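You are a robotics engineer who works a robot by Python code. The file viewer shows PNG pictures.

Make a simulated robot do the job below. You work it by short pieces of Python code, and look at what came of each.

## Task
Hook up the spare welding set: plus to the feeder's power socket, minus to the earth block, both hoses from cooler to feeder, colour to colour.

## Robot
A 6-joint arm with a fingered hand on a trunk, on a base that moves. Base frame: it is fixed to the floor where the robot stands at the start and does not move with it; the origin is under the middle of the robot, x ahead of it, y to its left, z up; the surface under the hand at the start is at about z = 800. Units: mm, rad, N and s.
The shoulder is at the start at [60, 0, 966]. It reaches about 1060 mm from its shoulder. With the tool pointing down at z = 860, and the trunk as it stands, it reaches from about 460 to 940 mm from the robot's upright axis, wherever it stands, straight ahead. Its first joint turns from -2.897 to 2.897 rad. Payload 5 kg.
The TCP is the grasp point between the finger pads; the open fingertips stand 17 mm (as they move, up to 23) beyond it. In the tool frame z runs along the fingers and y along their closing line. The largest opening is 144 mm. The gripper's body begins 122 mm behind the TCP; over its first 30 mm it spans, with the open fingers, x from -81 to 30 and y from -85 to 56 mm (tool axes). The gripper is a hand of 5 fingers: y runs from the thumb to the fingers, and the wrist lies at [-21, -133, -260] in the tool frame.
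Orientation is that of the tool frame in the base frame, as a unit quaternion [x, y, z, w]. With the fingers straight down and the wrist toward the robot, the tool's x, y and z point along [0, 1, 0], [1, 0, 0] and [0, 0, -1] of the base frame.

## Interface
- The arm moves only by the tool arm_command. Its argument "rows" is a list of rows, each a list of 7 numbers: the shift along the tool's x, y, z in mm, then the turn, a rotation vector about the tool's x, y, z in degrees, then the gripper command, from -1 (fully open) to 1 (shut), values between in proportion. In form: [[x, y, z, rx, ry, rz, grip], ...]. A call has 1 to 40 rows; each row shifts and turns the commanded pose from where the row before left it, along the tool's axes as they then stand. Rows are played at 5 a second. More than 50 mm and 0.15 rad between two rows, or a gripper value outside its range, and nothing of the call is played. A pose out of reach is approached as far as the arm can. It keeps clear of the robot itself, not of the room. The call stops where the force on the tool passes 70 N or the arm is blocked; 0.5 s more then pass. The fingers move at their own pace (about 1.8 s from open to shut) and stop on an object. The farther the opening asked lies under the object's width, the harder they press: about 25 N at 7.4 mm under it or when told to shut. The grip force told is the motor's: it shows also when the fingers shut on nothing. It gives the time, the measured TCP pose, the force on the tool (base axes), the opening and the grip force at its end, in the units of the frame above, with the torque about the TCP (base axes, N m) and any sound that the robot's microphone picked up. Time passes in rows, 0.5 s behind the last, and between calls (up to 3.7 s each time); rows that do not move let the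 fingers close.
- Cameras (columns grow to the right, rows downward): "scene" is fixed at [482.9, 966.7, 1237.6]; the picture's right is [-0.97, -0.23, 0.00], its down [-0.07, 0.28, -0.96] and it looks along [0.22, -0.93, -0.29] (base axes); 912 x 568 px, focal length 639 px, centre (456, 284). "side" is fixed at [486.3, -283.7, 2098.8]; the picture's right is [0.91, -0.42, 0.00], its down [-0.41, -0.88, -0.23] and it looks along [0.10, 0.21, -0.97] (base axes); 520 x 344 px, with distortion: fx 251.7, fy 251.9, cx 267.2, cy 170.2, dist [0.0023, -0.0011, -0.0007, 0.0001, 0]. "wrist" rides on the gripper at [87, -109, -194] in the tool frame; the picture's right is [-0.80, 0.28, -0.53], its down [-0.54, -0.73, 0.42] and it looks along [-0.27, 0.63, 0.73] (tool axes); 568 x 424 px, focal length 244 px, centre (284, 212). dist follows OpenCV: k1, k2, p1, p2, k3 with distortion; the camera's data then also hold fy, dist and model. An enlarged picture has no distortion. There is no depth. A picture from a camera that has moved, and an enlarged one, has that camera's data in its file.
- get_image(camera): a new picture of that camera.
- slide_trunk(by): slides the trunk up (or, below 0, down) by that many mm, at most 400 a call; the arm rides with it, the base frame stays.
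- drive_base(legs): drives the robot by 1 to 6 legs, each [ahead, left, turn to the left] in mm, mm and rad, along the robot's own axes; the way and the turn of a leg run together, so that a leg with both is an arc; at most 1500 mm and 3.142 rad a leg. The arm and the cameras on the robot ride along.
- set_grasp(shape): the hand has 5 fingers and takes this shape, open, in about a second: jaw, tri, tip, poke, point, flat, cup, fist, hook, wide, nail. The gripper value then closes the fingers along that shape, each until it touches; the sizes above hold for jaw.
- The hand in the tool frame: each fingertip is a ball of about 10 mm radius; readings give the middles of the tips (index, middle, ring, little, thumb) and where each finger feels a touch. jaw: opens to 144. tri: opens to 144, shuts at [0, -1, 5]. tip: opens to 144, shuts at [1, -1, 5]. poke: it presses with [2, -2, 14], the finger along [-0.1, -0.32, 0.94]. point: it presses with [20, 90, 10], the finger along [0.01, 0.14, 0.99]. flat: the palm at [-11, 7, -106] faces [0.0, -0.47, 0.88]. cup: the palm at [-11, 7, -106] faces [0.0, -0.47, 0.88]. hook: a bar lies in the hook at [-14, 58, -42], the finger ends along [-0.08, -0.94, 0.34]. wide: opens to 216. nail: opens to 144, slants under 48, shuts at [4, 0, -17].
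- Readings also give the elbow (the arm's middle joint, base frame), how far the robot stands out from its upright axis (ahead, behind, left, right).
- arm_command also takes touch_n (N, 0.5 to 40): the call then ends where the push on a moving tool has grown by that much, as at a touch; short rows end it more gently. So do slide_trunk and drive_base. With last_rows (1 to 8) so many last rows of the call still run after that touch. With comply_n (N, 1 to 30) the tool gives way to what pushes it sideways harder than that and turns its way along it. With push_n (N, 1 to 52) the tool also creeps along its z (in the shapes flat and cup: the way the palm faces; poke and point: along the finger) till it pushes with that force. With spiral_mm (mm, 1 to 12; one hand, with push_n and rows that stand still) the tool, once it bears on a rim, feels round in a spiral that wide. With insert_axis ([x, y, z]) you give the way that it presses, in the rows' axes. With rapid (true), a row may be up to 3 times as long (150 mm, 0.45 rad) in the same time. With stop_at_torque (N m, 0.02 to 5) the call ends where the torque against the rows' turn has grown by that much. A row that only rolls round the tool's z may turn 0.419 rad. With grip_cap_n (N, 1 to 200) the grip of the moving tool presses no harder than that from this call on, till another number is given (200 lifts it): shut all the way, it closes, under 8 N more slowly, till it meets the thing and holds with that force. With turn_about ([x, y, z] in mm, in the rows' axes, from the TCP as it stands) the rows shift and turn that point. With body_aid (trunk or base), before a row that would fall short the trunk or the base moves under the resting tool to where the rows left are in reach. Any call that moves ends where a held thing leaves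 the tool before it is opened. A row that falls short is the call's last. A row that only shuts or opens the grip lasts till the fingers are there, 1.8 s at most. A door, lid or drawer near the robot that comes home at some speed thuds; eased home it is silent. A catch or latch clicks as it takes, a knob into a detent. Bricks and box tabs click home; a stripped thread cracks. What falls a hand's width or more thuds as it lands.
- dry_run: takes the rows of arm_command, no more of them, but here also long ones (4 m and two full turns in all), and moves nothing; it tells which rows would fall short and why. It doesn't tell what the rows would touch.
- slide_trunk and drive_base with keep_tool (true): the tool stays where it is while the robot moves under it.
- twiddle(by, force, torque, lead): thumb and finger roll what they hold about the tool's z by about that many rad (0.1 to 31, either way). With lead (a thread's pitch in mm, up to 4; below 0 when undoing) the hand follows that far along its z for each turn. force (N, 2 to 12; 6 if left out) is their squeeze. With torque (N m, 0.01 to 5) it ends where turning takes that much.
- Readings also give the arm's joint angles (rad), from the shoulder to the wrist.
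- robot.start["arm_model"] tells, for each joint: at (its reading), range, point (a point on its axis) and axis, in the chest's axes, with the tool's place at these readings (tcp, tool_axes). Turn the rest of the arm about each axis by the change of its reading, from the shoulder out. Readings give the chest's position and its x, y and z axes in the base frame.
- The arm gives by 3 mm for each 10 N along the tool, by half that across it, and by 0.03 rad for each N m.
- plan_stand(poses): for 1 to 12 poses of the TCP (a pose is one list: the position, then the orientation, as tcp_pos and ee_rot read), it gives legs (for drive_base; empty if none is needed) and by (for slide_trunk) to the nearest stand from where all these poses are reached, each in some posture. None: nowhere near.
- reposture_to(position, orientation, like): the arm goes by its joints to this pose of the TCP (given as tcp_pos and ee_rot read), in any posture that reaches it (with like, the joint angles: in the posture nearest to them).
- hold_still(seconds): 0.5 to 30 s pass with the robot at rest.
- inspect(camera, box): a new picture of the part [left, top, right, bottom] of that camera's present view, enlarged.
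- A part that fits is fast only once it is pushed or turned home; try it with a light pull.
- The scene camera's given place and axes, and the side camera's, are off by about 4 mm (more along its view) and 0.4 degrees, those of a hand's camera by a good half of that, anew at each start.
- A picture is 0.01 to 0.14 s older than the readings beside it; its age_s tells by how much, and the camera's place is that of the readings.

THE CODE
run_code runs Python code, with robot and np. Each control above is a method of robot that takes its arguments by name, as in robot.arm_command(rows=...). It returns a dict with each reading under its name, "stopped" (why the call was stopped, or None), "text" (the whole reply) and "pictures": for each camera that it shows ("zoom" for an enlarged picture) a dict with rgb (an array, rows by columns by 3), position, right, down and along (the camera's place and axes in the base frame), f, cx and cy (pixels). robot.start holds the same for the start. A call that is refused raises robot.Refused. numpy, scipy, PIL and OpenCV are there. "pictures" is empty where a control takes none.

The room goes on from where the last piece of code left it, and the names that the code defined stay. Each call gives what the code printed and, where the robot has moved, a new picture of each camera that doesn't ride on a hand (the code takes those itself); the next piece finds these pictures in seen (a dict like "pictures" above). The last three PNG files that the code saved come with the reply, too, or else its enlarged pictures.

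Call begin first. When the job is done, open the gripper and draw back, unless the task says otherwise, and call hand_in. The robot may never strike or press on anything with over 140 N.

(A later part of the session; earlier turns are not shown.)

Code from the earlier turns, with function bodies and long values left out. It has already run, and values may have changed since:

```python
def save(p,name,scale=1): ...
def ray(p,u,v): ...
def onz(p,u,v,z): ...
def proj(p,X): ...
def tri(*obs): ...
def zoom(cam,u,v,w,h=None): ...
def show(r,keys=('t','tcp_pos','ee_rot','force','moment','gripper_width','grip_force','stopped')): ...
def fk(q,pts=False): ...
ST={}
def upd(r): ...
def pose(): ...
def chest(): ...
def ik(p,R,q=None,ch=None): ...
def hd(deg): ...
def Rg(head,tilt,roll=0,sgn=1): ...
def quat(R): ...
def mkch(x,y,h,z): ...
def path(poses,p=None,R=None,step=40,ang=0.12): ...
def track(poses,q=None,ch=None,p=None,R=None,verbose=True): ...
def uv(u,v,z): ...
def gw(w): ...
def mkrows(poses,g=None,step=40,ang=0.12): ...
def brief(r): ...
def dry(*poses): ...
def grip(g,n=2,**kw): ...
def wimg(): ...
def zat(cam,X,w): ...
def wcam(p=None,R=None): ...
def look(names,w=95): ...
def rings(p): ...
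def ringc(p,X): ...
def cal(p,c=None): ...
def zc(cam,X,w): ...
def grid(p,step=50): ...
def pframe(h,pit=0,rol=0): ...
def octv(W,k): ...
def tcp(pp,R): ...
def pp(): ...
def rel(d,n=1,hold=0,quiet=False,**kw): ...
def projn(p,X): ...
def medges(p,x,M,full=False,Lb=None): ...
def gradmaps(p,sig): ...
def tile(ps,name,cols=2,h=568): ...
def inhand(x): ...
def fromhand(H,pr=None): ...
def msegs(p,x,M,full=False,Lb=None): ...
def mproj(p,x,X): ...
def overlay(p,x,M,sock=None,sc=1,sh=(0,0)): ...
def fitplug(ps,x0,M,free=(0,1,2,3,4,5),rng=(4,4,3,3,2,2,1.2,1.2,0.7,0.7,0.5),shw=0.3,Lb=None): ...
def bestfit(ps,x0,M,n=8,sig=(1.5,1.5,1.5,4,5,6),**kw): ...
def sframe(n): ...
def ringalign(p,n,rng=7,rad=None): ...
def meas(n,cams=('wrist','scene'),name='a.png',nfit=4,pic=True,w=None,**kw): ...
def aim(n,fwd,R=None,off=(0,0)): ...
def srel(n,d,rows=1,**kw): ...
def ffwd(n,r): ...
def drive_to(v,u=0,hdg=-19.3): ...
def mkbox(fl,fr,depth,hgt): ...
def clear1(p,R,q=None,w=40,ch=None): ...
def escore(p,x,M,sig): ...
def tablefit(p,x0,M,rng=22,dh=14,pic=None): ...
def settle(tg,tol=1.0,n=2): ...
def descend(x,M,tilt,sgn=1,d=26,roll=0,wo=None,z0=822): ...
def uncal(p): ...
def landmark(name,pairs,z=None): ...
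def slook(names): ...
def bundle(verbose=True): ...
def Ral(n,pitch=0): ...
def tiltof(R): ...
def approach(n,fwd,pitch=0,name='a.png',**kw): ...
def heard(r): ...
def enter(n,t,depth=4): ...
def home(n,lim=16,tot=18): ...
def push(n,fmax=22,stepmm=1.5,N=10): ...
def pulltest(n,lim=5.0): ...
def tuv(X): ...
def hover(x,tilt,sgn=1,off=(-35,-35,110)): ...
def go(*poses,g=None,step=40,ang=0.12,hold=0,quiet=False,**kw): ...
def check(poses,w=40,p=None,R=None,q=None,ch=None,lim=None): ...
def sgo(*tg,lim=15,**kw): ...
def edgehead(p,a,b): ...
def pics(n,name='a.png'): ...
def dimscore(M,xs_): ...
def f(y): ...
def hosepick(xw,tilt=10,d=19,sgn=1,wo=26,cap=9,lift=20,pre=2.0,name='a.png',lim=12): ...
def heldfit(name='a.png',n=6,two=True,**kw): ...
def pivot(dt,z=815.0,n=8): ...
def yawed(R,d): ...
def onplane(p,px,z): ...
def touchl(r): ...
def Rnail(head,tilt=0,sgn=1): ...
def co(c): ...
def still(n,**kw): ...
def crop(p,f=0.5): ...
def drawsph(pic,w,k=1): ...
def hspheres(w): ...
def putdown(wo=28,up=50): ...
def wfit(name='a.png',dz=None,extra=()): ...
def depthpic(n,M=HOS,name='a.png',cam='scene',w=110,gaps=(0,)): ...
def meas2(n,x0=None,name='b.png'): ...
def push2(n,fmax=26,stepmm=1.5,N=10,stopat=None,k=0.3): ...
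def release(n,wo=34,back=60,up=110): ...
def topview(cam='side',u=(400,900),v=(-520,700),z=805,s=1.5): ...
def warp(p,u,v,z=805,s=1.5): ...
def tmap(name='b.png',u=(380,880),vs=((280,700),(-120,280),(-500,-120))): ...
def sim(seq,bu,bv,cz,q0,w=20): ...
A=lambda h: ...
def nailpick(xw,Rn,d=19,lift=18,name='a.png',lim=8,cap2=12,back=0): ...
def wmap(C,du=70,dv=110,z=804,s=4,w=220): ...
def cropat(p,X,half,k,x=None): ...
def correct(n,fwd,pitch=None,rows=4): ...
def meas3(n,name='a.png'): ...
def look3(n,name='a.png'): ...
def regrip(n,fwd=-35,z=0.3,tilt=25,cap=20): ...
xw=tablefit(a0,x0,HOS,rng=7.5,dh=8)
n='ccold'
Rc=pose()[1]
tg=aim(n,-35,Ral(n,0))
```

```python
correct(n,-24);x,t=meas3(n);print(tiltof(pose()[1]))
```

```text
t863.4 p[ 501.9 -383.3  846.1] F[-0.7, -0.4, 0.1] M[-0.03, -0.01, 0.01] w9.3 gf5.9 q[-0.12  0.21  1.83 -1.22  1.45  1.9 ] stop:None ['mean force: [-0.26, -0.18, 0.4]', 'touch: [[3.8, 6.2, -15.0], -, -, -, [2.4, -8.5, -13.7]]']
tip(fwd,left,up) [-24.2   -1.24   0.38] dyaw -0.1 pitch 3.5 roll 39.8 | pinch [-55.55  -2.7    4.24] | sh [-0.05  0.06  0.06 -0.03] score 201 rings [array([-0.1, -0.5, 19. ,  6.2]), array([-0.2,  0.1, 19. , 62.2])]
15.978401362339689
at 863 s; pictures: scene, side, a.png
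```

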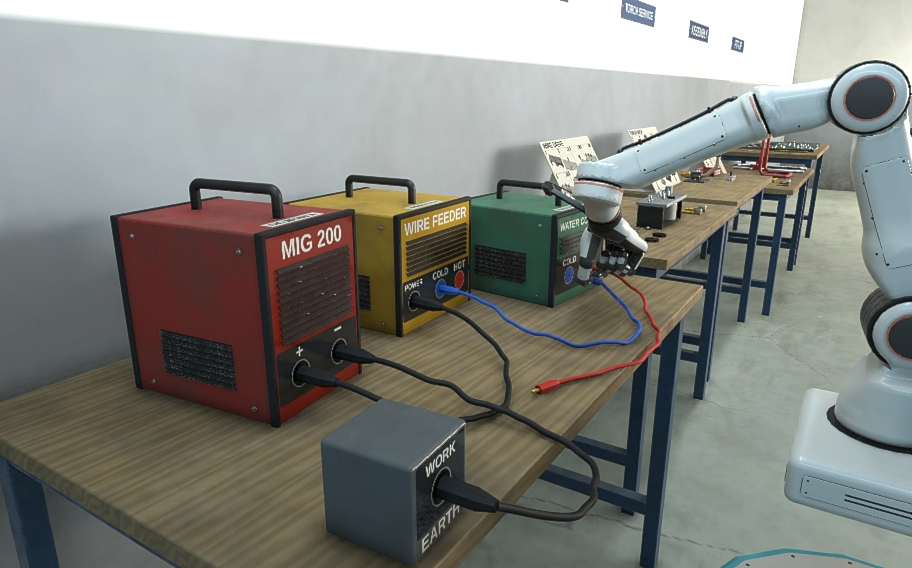

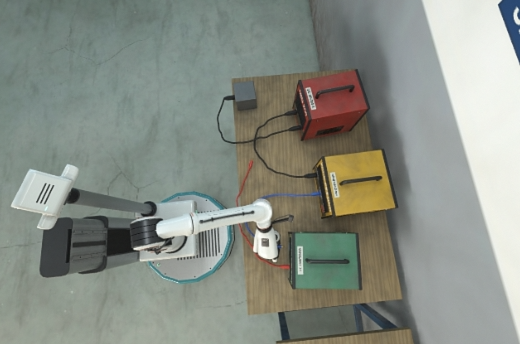

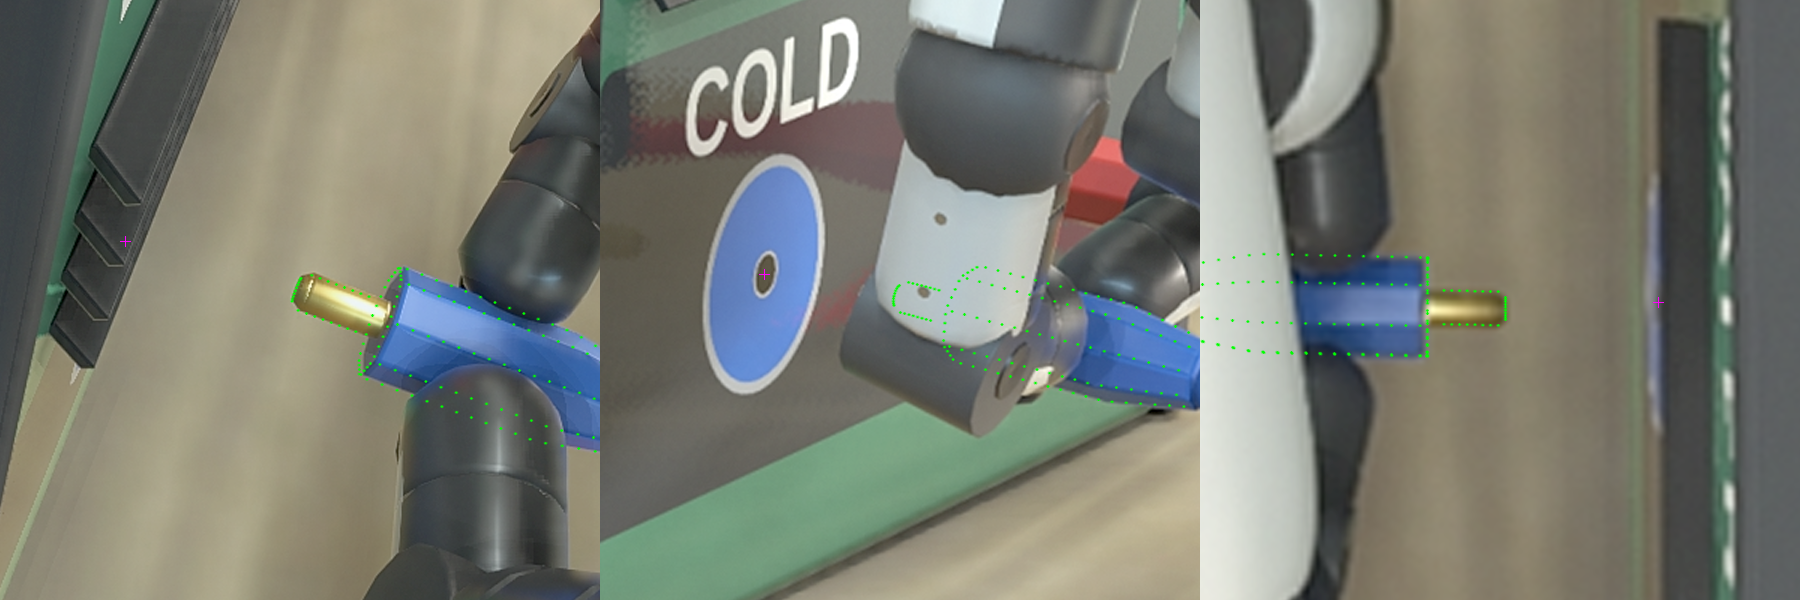

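```python
srel(n,[-t[0]-3.5,1.0,-t[2]],7,hold=2)
look3(n,'c.png')
r=srel(n,[9,0,0],9,touch_n=3)
print(touchl(r))
look3(n,'b.png');depthpic(n)
```

```text
t865.3 pinch [-33.45  -1.8    3.74] F(sock) [0.4  0.08 0.  ] w6.8 gf5.2 tips [4.5, 13.3, -15.2] [3.0, -16.7, -18.2] ['mean force: [-0.13, 0.08, 0.28]']
t867.6 pinch [-26.62  -2.62   5.04] F(sock) [-1.91  0.97 -0.9 ] w6.3 gf10.1 tips [5.2, 11.6, -14.7] [2.7, -16.1, -18.1] ["stopped in row 9: the force on the tool changed by as much as was asked; the commanded pose now lies on the row's line, as far along as the tool got"]
['touch: [[1.7, 4.6, -10.1], -, -, -, [5.4, -9.8, -9.8]]']
(np.float64(-0.16569383283860467), np.float64(0.33741985240570666), 19.0, np.float64(13.239690780639648))
at 868 s; pictures: scene, side, c.png, b.png, a.png
```

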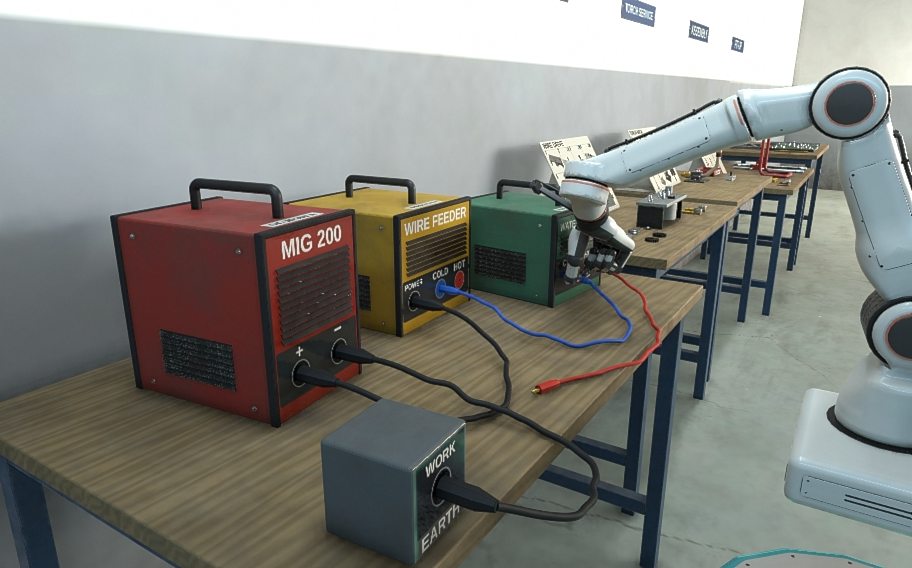

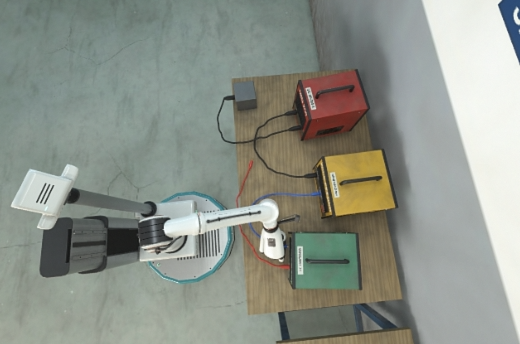

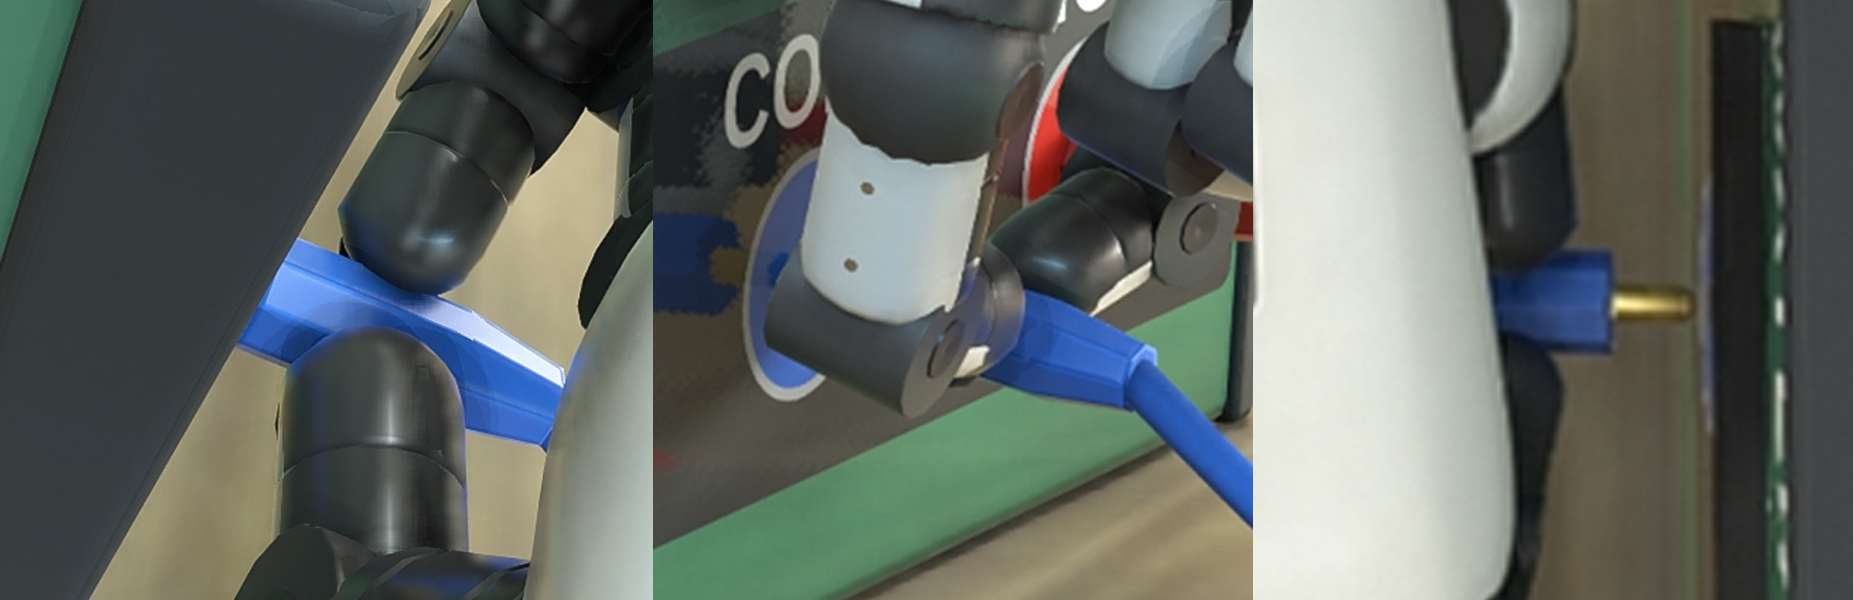

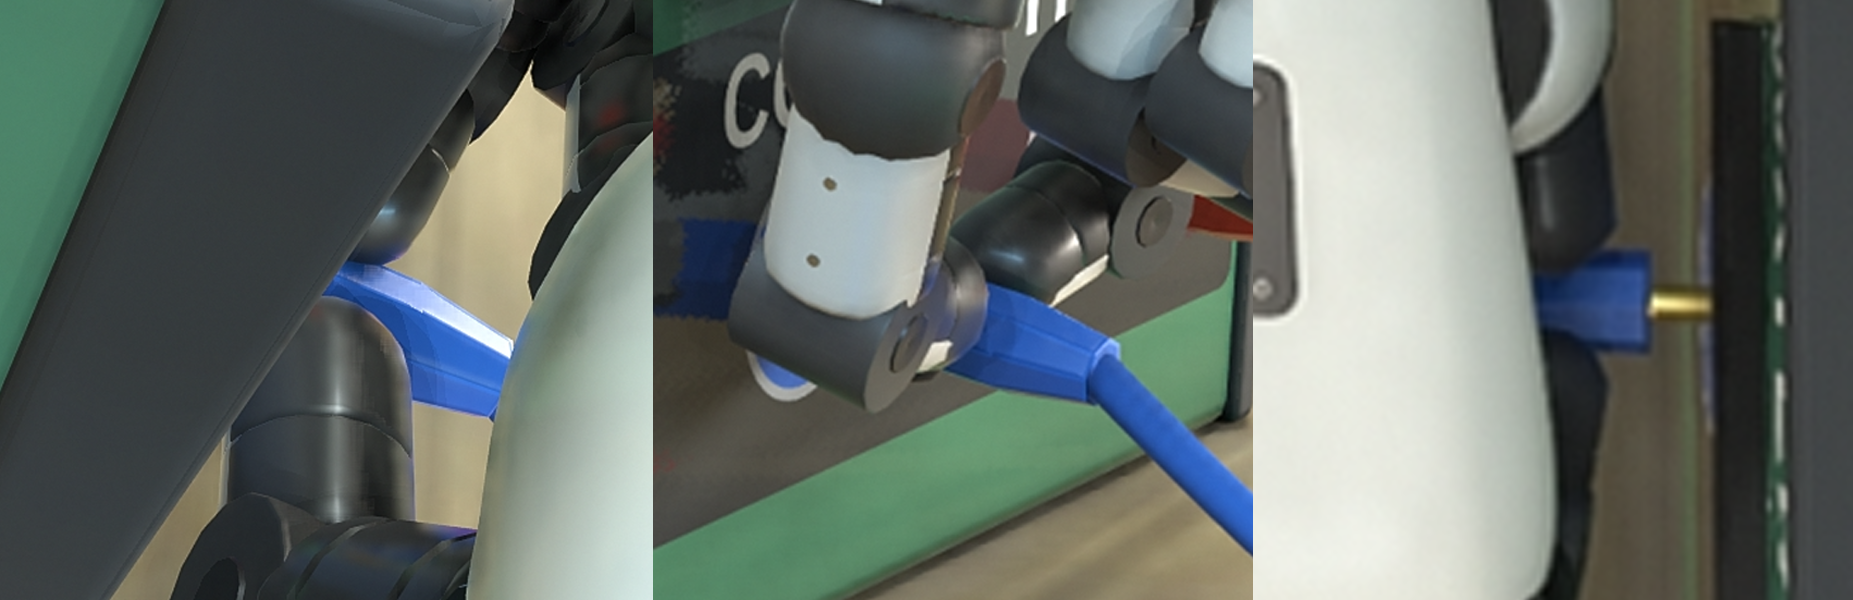

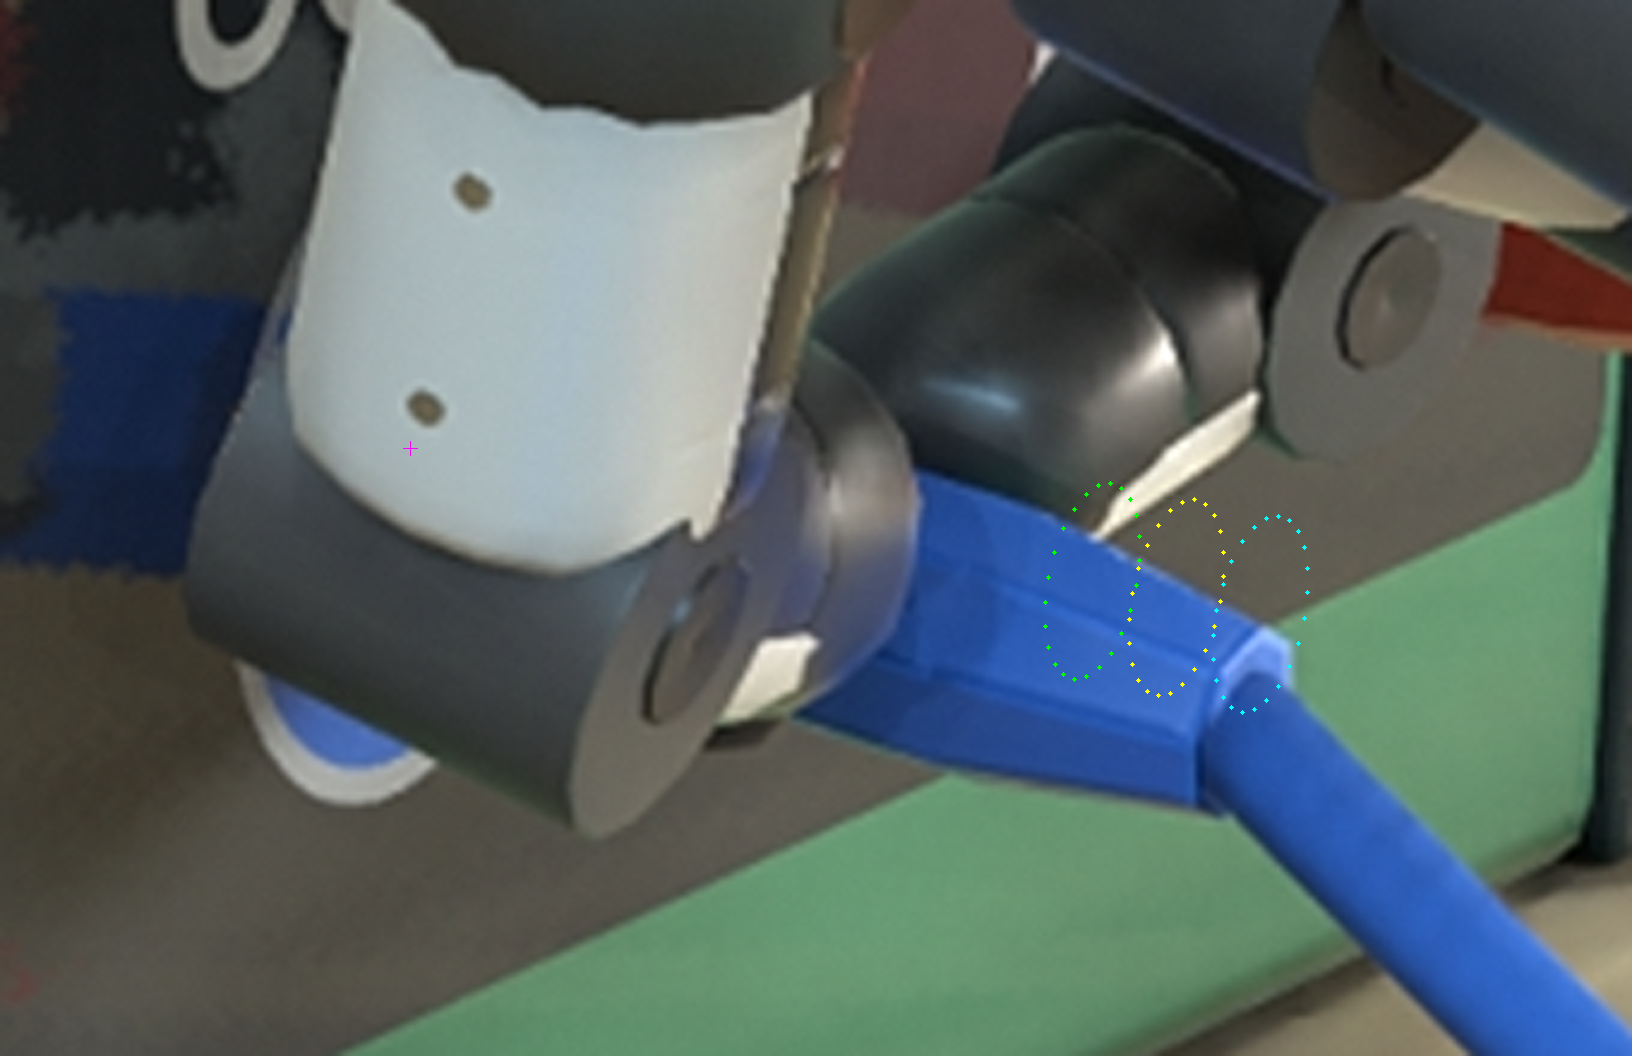

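```python
r=srel(n,[0.8,0.2,3.6],4,hold=3);print(touchl(r))
for i in range(6):
    r=srel(n,[1.1,0,0.15],1,hold=2)
    if heard(r) or r['gripper_width']<4 or -ffwd(n,r)[0]>7.0: break
print(touchl(r));look3(n,'b.png');depthpic(n)
```

```text
t869.9 pinch [-26.87  -1.41   7.44] F(sock) [-1.36  1.68 -1.6 ] w5.9 gf8.9 tips [5.2, 11.6, -14.7] [3.4, -16.8, -17.7] ['mean force: [-0.78, 0.89, -1.11]']
['touch: [[2.2, 4.7, -12.4], -, -, -, [7.8, -9.4, -9.9]]']
t870.6 pinch [-28.09  -2.1    7.94] F(sock) [-3.4   2.47 -0.6 ] w5.9 gf11.7 tips [5.2, 11.6, -14.7] [3.4, -16.8, -17.7] ['mean force: [-2.16, 2.94, -0.97]']
t871.4 pinch [-25.79  -1.11   8.34] F(sock) [-3.93  2.88 -1.4 ] w6.0 gf11.6 tips [5.2, 11.6, -14.7] [3.4, -16.8, -17.7] ['mean force: [-2.33, 3.26, -1.34]']
t872.1 pinch [-25.43  -0.94   8.24] F(sock) [-4.    1.41 -1.  ] w6.0 gf12.2 tips [5.2, 11.6, -14.7] [3.4, -16.8, -17.7] ['mean force: [-3.13, 3.5, -1.47]']
t872.8 pinch [-23.82  -0.83   9.04] F(sock) [-3.25  1.22 -0.5 ] w6.0 gf11.5 tips [5.2, 11.6, -14.7] [3.4, -16.8, -17.7] ['mean force: [-2.65, 3.55, -0.67]']
t873.5 pinch [-23.2   -0.97   9.44] F(sock) [-3.76  2.74 -0.7 ] w5.4 gf12.2 tips [5.2, 11.6, -14.7] [3.4, -16.8, -17.7] ['mean force: [-3.85, 4.59, -1.2]']
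t874.2 pinch [-22.57  -0.9    7.34] F(sock) [-5.94  3.14 -0.2 ] w5.4 gf12.5 tips [5.2, 11.6, -14.7] [3.4, -16.8, -17.7] ['mean force: [-5.14, 5.14, -0.67]']
['touch: [[2.1, 4.9, -10.3], -, -, -, [7.5, -8.5, -10.3]]']
(np.float64(-0.16316913323996934), np.float64(0.29114656118432064), 19.0, np.float64(16.87657928466797))
at 874 s; pictures: scene, side, b.png, a.png
```

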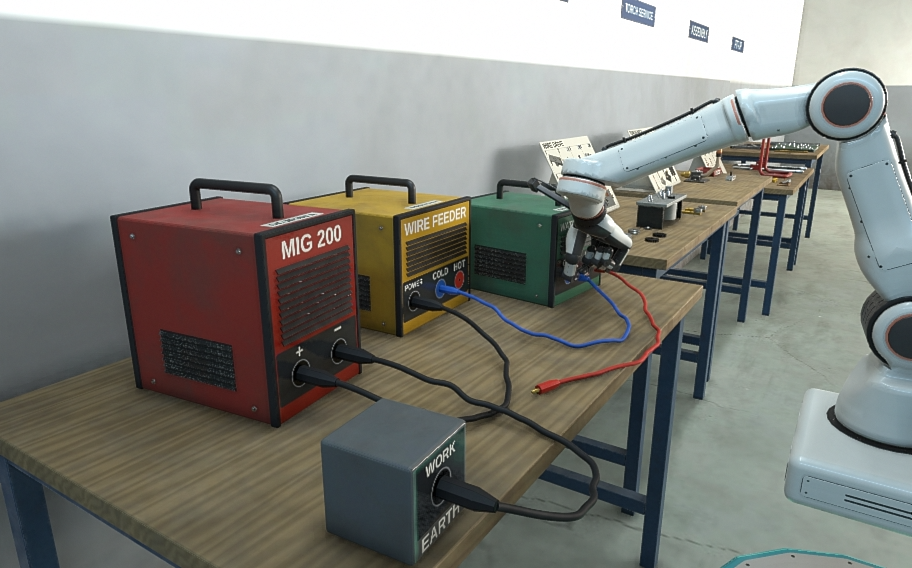

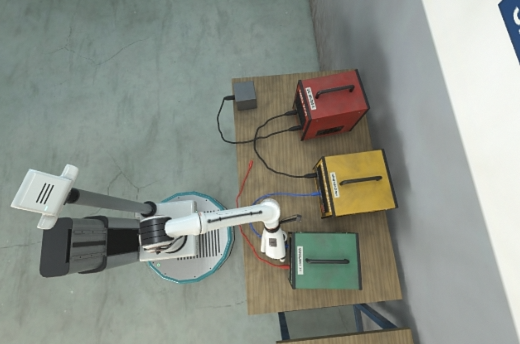

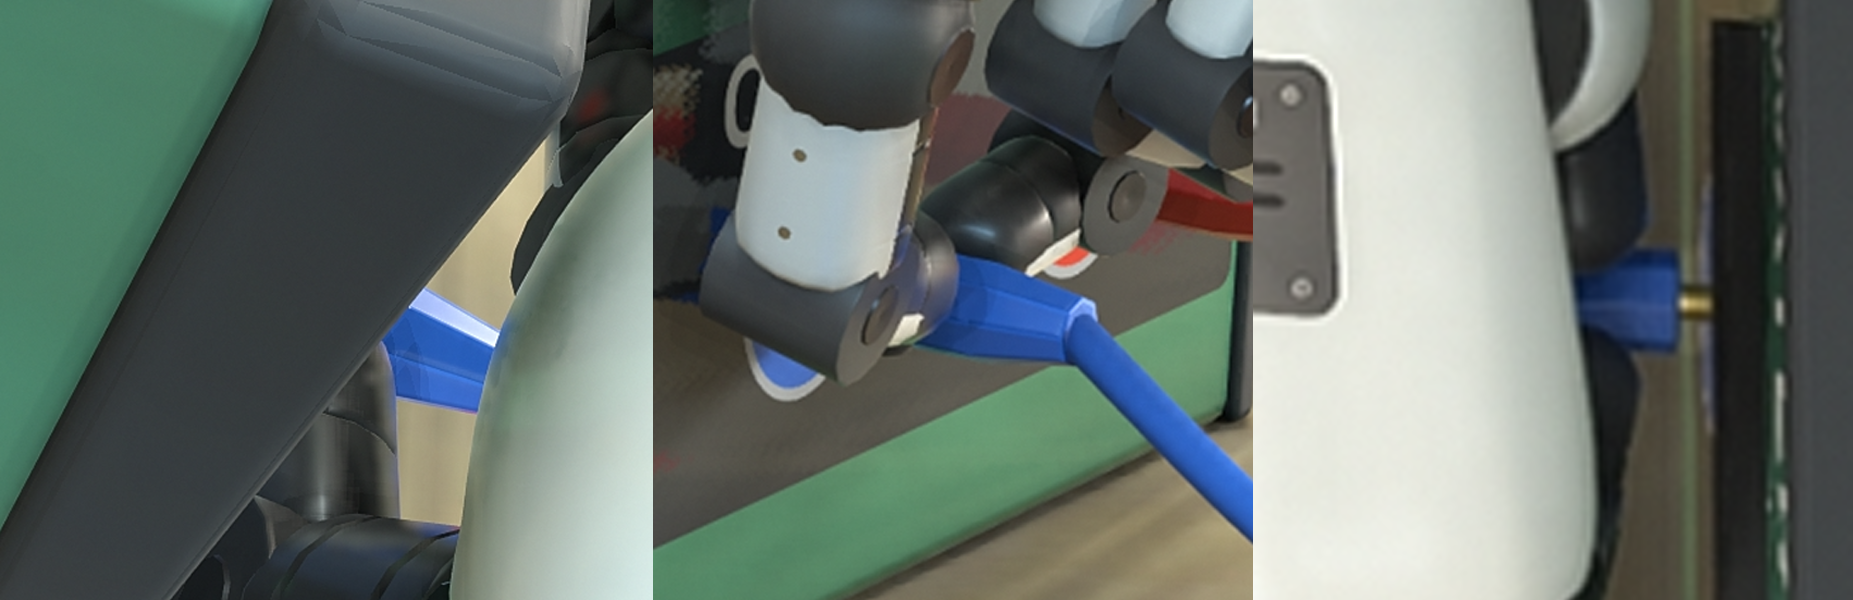

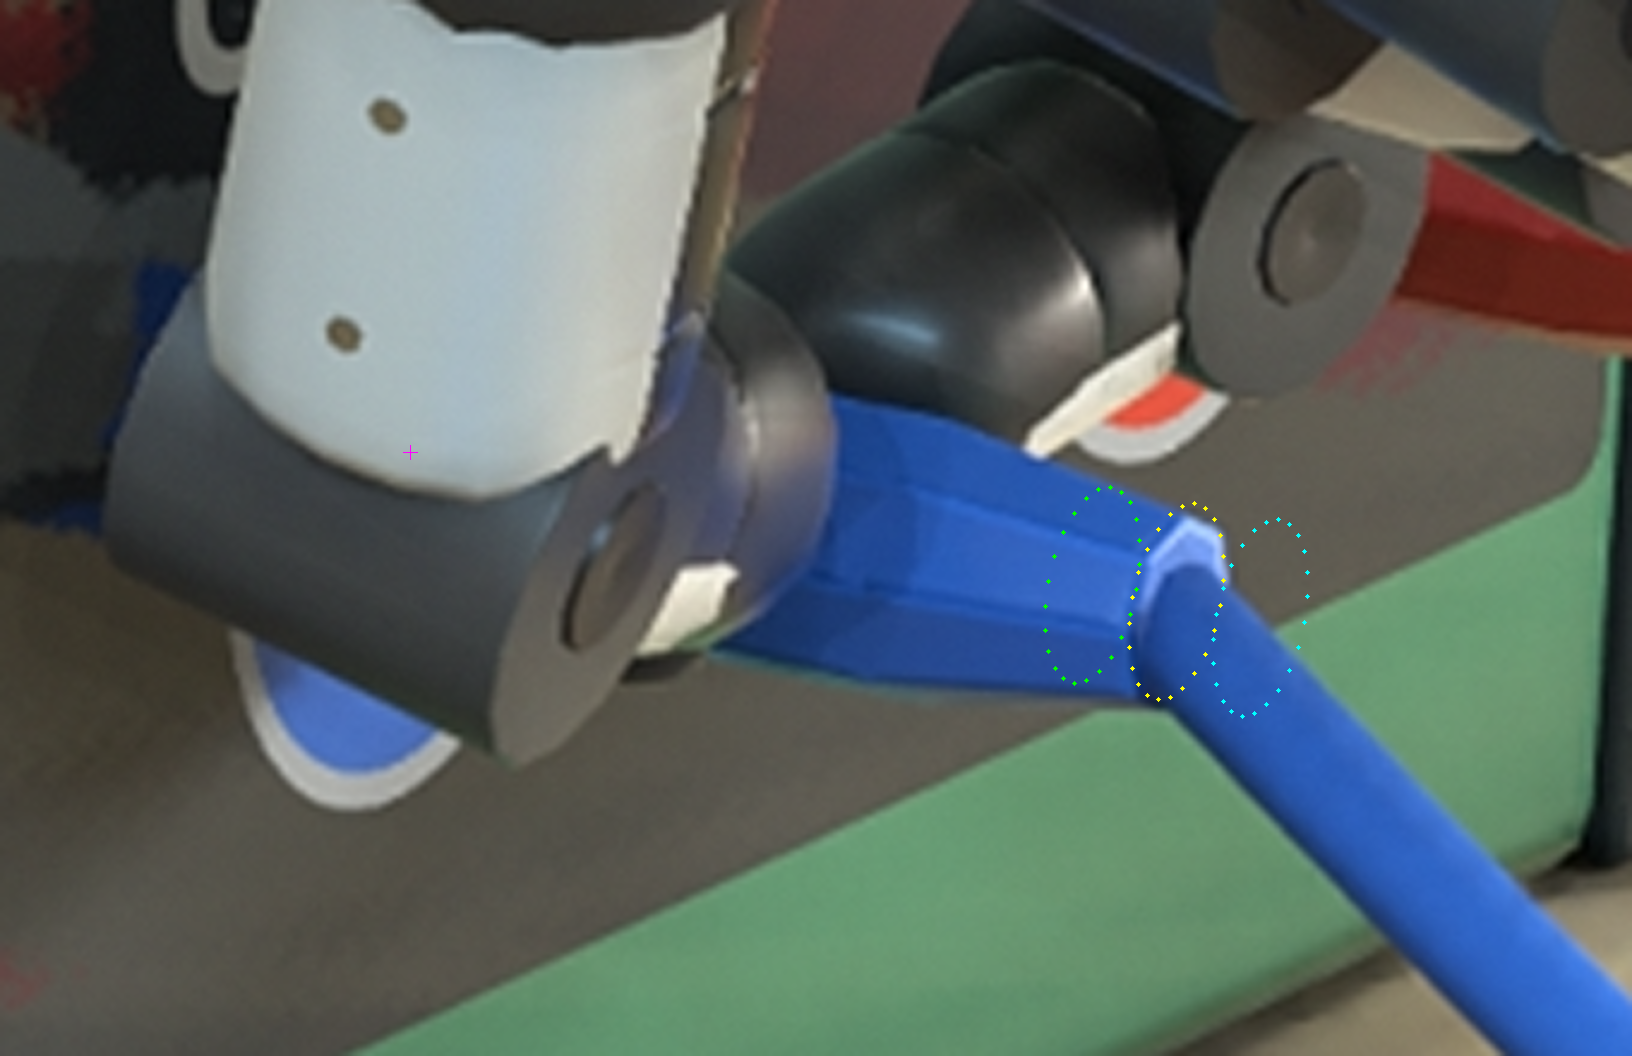

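```python
srel(n,[0.5,0.7,0],1,hold=2)
regrip(n,fwd=-34.5)
ok=push2(n,fmax=24,N=10,stopat=-25);print(ok,touchl(ST['last']));look3(n,'b.png')
```

```text
t874.9 pinch [-21.62  -0.55   8.24] F(sock) [-7.27  1.5  -1.1 ] w5.4 gf11.9 tips [5.2, 11.6, -14.7] [1.6, -15.4, -17.9] ['mean force: [-6.09, 5.29, -1.11]']
t875.6 pinch [-22.16  -0.37   8.34] F(sock) [-2.07  1.78 -0.6 ] w5.5 gf12.2 tips [5.2, 11.6, -14.7] [2.7, -15.6, -18.5] []
t877.6 p[ 533.2 -395.8  850.3] F[1.2, -0.6, -0.5] M[0.02, 0.0, 0.0] w21.9 gf0.1 q[-0.1   0.28  1.72 -1.21  1.47  1.86] stop:None ['mean force: [-0.19, 0.47, -0.09]']
at [-36.06  -1.72  -0.51] tilt 24.7
t880.1 pinch [-33.19  -1.77   0.99] F(sock) [-0.14 -0.18  0.1 ] w21.9 gf0.1 tips [2.5, 21.3, -16.2] [2.9, -22.4, -17.8] []
t882.3 p[ 524.6 -393.2  843.3] F[-1.5, 0.3, 0.4] M[-0.02, -0.04, -0.02] w9.6 gf20.2 q[-0.12  0.19  1.89 -1.26  1.31  2.13] stop:None ['mean force: [-0.61, -0.16, 0.11]', 'touch: [[3.3, 7.4, -14.7], -, -, -, [3.1, -8.3, -15.7]]']
['touch: [[3.3, 7.4, -14.7], -, -, -, [3.1, -8.3, -15.7]]'] [4.7, 13.6, -16.5] [3.5, -15.4, -17.7] [-0.48 -0.41  0.11]
t883.2 pinch [-32.91  -1.9    1.29] F(sock) [-4.46  0.52  0.1 ] w9.6 gf19.8 tips [4.7, 13.6, -16.5] [2.8, -15.9, -18.3] ['mean force: [-4.99, 1.5, 0.09]']
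t884.1 pinch [-32.78  -1.91   1.39] F(sock) [-6.25 -1.78 -0.2 ] w9.6 gf20.3 tips [4.7, 13.6, -16.5] [2.8, -15.9, -18.3] ['mean force: [-5.56, 1.67, -0.06]']
t885.0 pinch [-33.42  -2.44   1.69] F(sock) [-8.64 -0.26  0.4 ] w9.9 gf19.8 tips [4.7, 13.6, -16.5] [2.0, -15.6, -18.6] ['mean force: [-8.67, 3.01, 0.25]']
t885.9 pinch [-31.47  -2.2    2.18] F(sock) [-11.03  -1.52  -0.1 ] w10.0 gf20.2 tips [4.7, 13.6, -16.5] [2.0, -15.6, -18.6] ['mean force: [-10.04, 3.47, 0.03]']
t886.8 pinch [-30.95  -3.05   3.48] F(sock) [-13.06  -0.06   0.4 ] w10.0 gf20.4 tips [4.7, 13.6, -16.5] [2.0, -15.6, -18.6] ['mean force: [-11.97, 5.69, -0.24]']
t887.8 pinch [-29.12  -1.39   2.38] F(sock) [-9.02  1.22 -0.3 ] w10.0 gf19.9 tips [4.7, 13.6, -16.5] [2.0, -15.6, -18.6] ['mean force: [-10.12, 4.36, 0.1]', 'heard: snap']
True ['touch: [[3.8, 8.1, -15.0], -, -, -, [3.9, -8.4, -18.2]]']
at 888 s; pictures: scene, side, c.png, b.png
```

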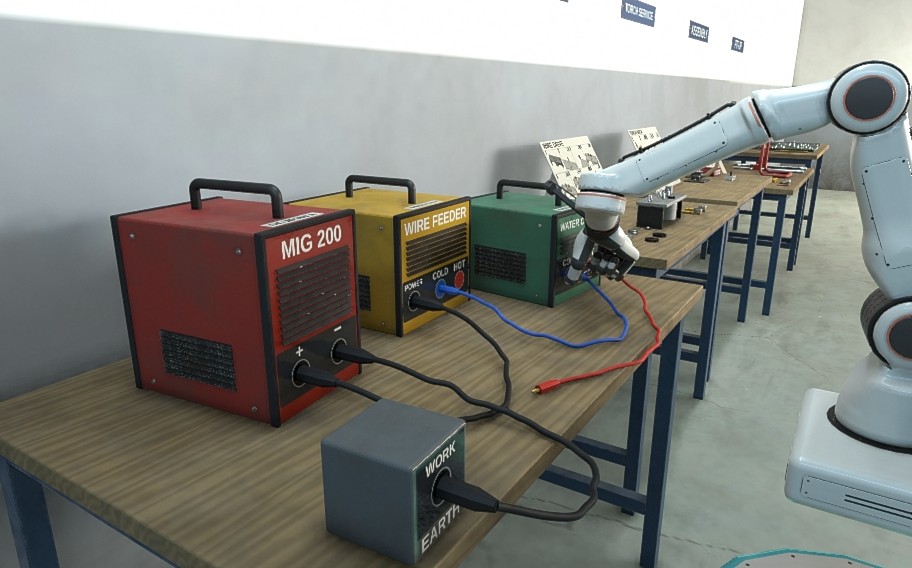

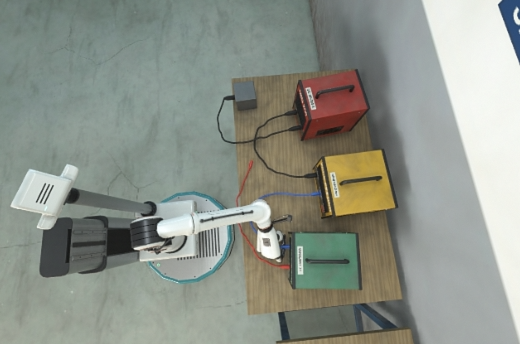

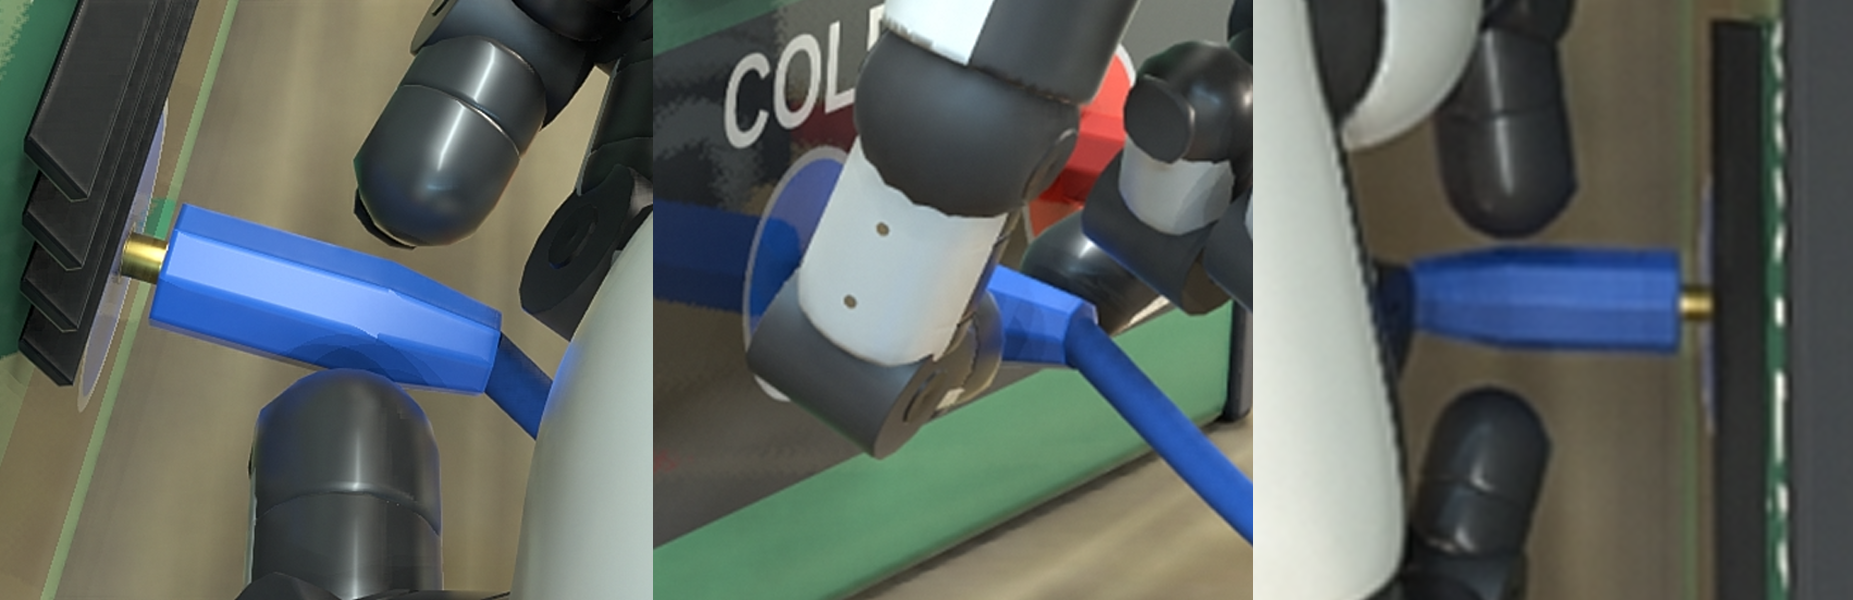

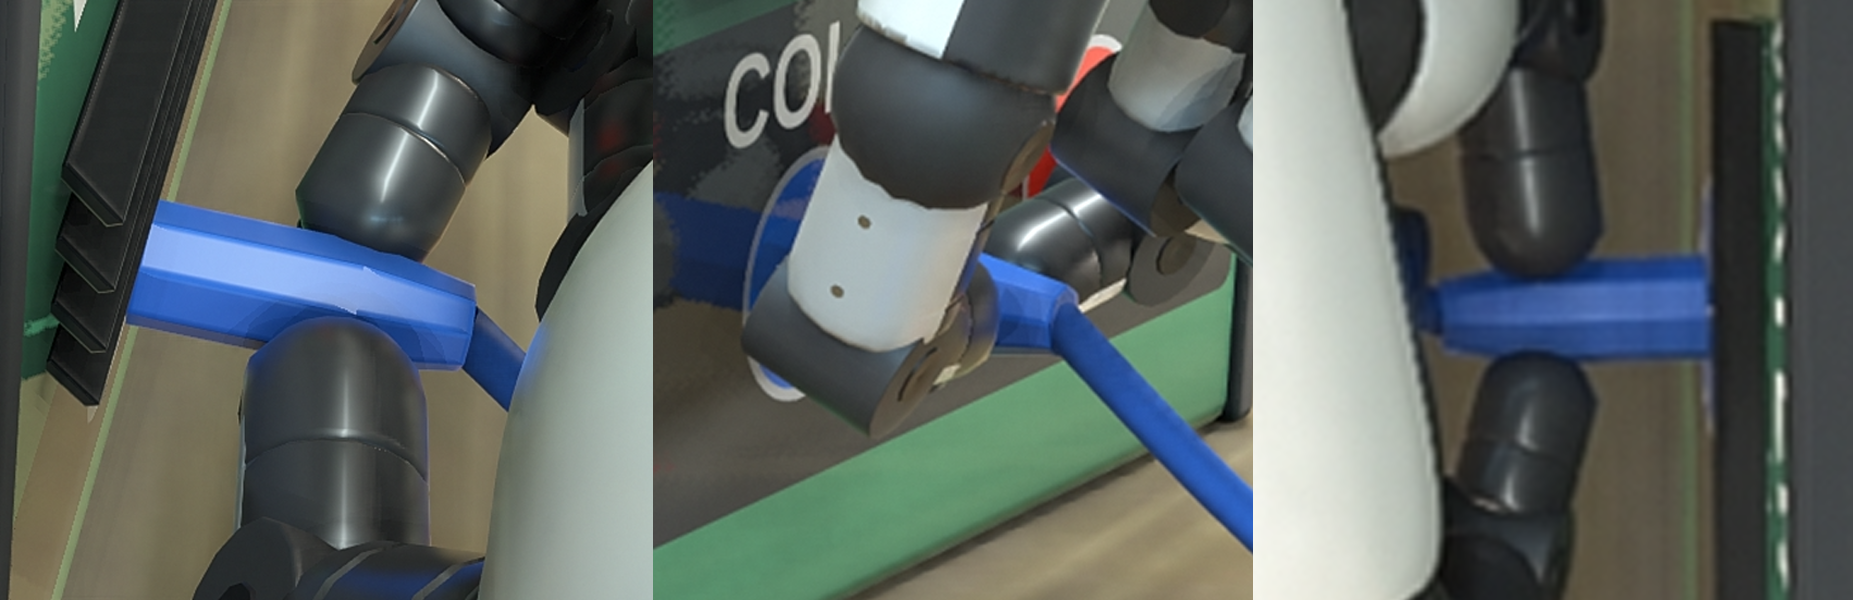

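```python
n='ccold'
push2(n,fmax=16,N=5,stepmm=1.2)
pulltest(n,lim=4.5)
```

```text
t888.8 pinch [-28.73  -1.75   2.28] F(sock) [-9.88  2.8  -0.4 ] w10.1 gf20.2 tips [4.7, 13.6, -16.5] [2.0, -15.6, -18.6] ['mean force: [-8.88, 5.67, 0.04]']
t889.7 pinch [-26.65  -3.05   0.87] F(sock) [-13.59   0.58  -0.4 ] w11.4 gf19.9 tips [4.9, 13.7, -17.7] [2.6, -15.7, -19.5] ['mean force: [-12.56, 7.14, -0.19]']
t890.6 pinch [-26.08  -1.     2.27] F(sock) [-16.38   2.01  -0.5 ] w11.5 gf20.1 tips [4.9, 13.7, -17.7] [2.7, -15.4, -18.6] ['mean force: [-14.04, 7.96, -0.15]']
t891.7 pinch [-29.15  -1.67   3.17] F(sock) [-3.69  1.45 -0.1 ] w10.8 gf20.1 tips [4.9, 13.7, -17.7] [3.9, -15.9, -19.6] ['mean force: [-2.41, 2.88, -0.06]']
t892.6 pinch [-29.46  -1.49   3.27] F(sock) [-1.05  1.72 -0.7 ] w10.6 gf20.4 tips [4.9, 13.7, -17.7] [4.5, -15.9, -18.2] ['mean force: [-0.67, 1.86, -0.27]']
t893.5 pinch [-28.55  -0.93   2.87] F(sock) [ 1.2   2.13 -0.3 ] w9.9 gf19.7 tips [4.1, 13.9, -16.7] [4.4, -17.1, -18.0] ['mean force: [1.48, 1.61, -0.01]']
t894.4 pinch [-28.91  -0.56   3.07] F(sock) [ 3.7  2.  -0.1] w9.8 gf20.2 tips [4.1, 13.9, -16.7] [4.8, -17.1, -17.8] ['mean force: [3.08, 0.42, 0.2]']
t895.3 pinch [-30.51  -2.32   3.17] F(sock) [3.52 1.69 0.1 ] w10.0 gf19.7 tips [4.1, 13.9, -16.7] [4.8, -17.1, -17.8] ['mean force: [4.69, 0.17, -0.21]']
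t896.2 pinch [-30.96  -2.54   3.47] F(sock) [ 5.77  2.55 -0.5 ] w9.2 gf20.0 tips [4.1, 13.9, -16.7] [4.8, -17.1, -17.8] ['mean force: [6.19, -0.57, -0.19]']
pull 5.827256467949308 []
t897.1 pinch [-30.42  -2.76   3.08] F(sock) [ 0.6   0.84 -0.4 ] w9.3 gf20.0 tips [4.1, 13.9, -16.7] [4.8, -17.1, -17.8] ['mean force: [1.03, 0.39, 0.21]']
at 897 s; pictures: scene, side
```

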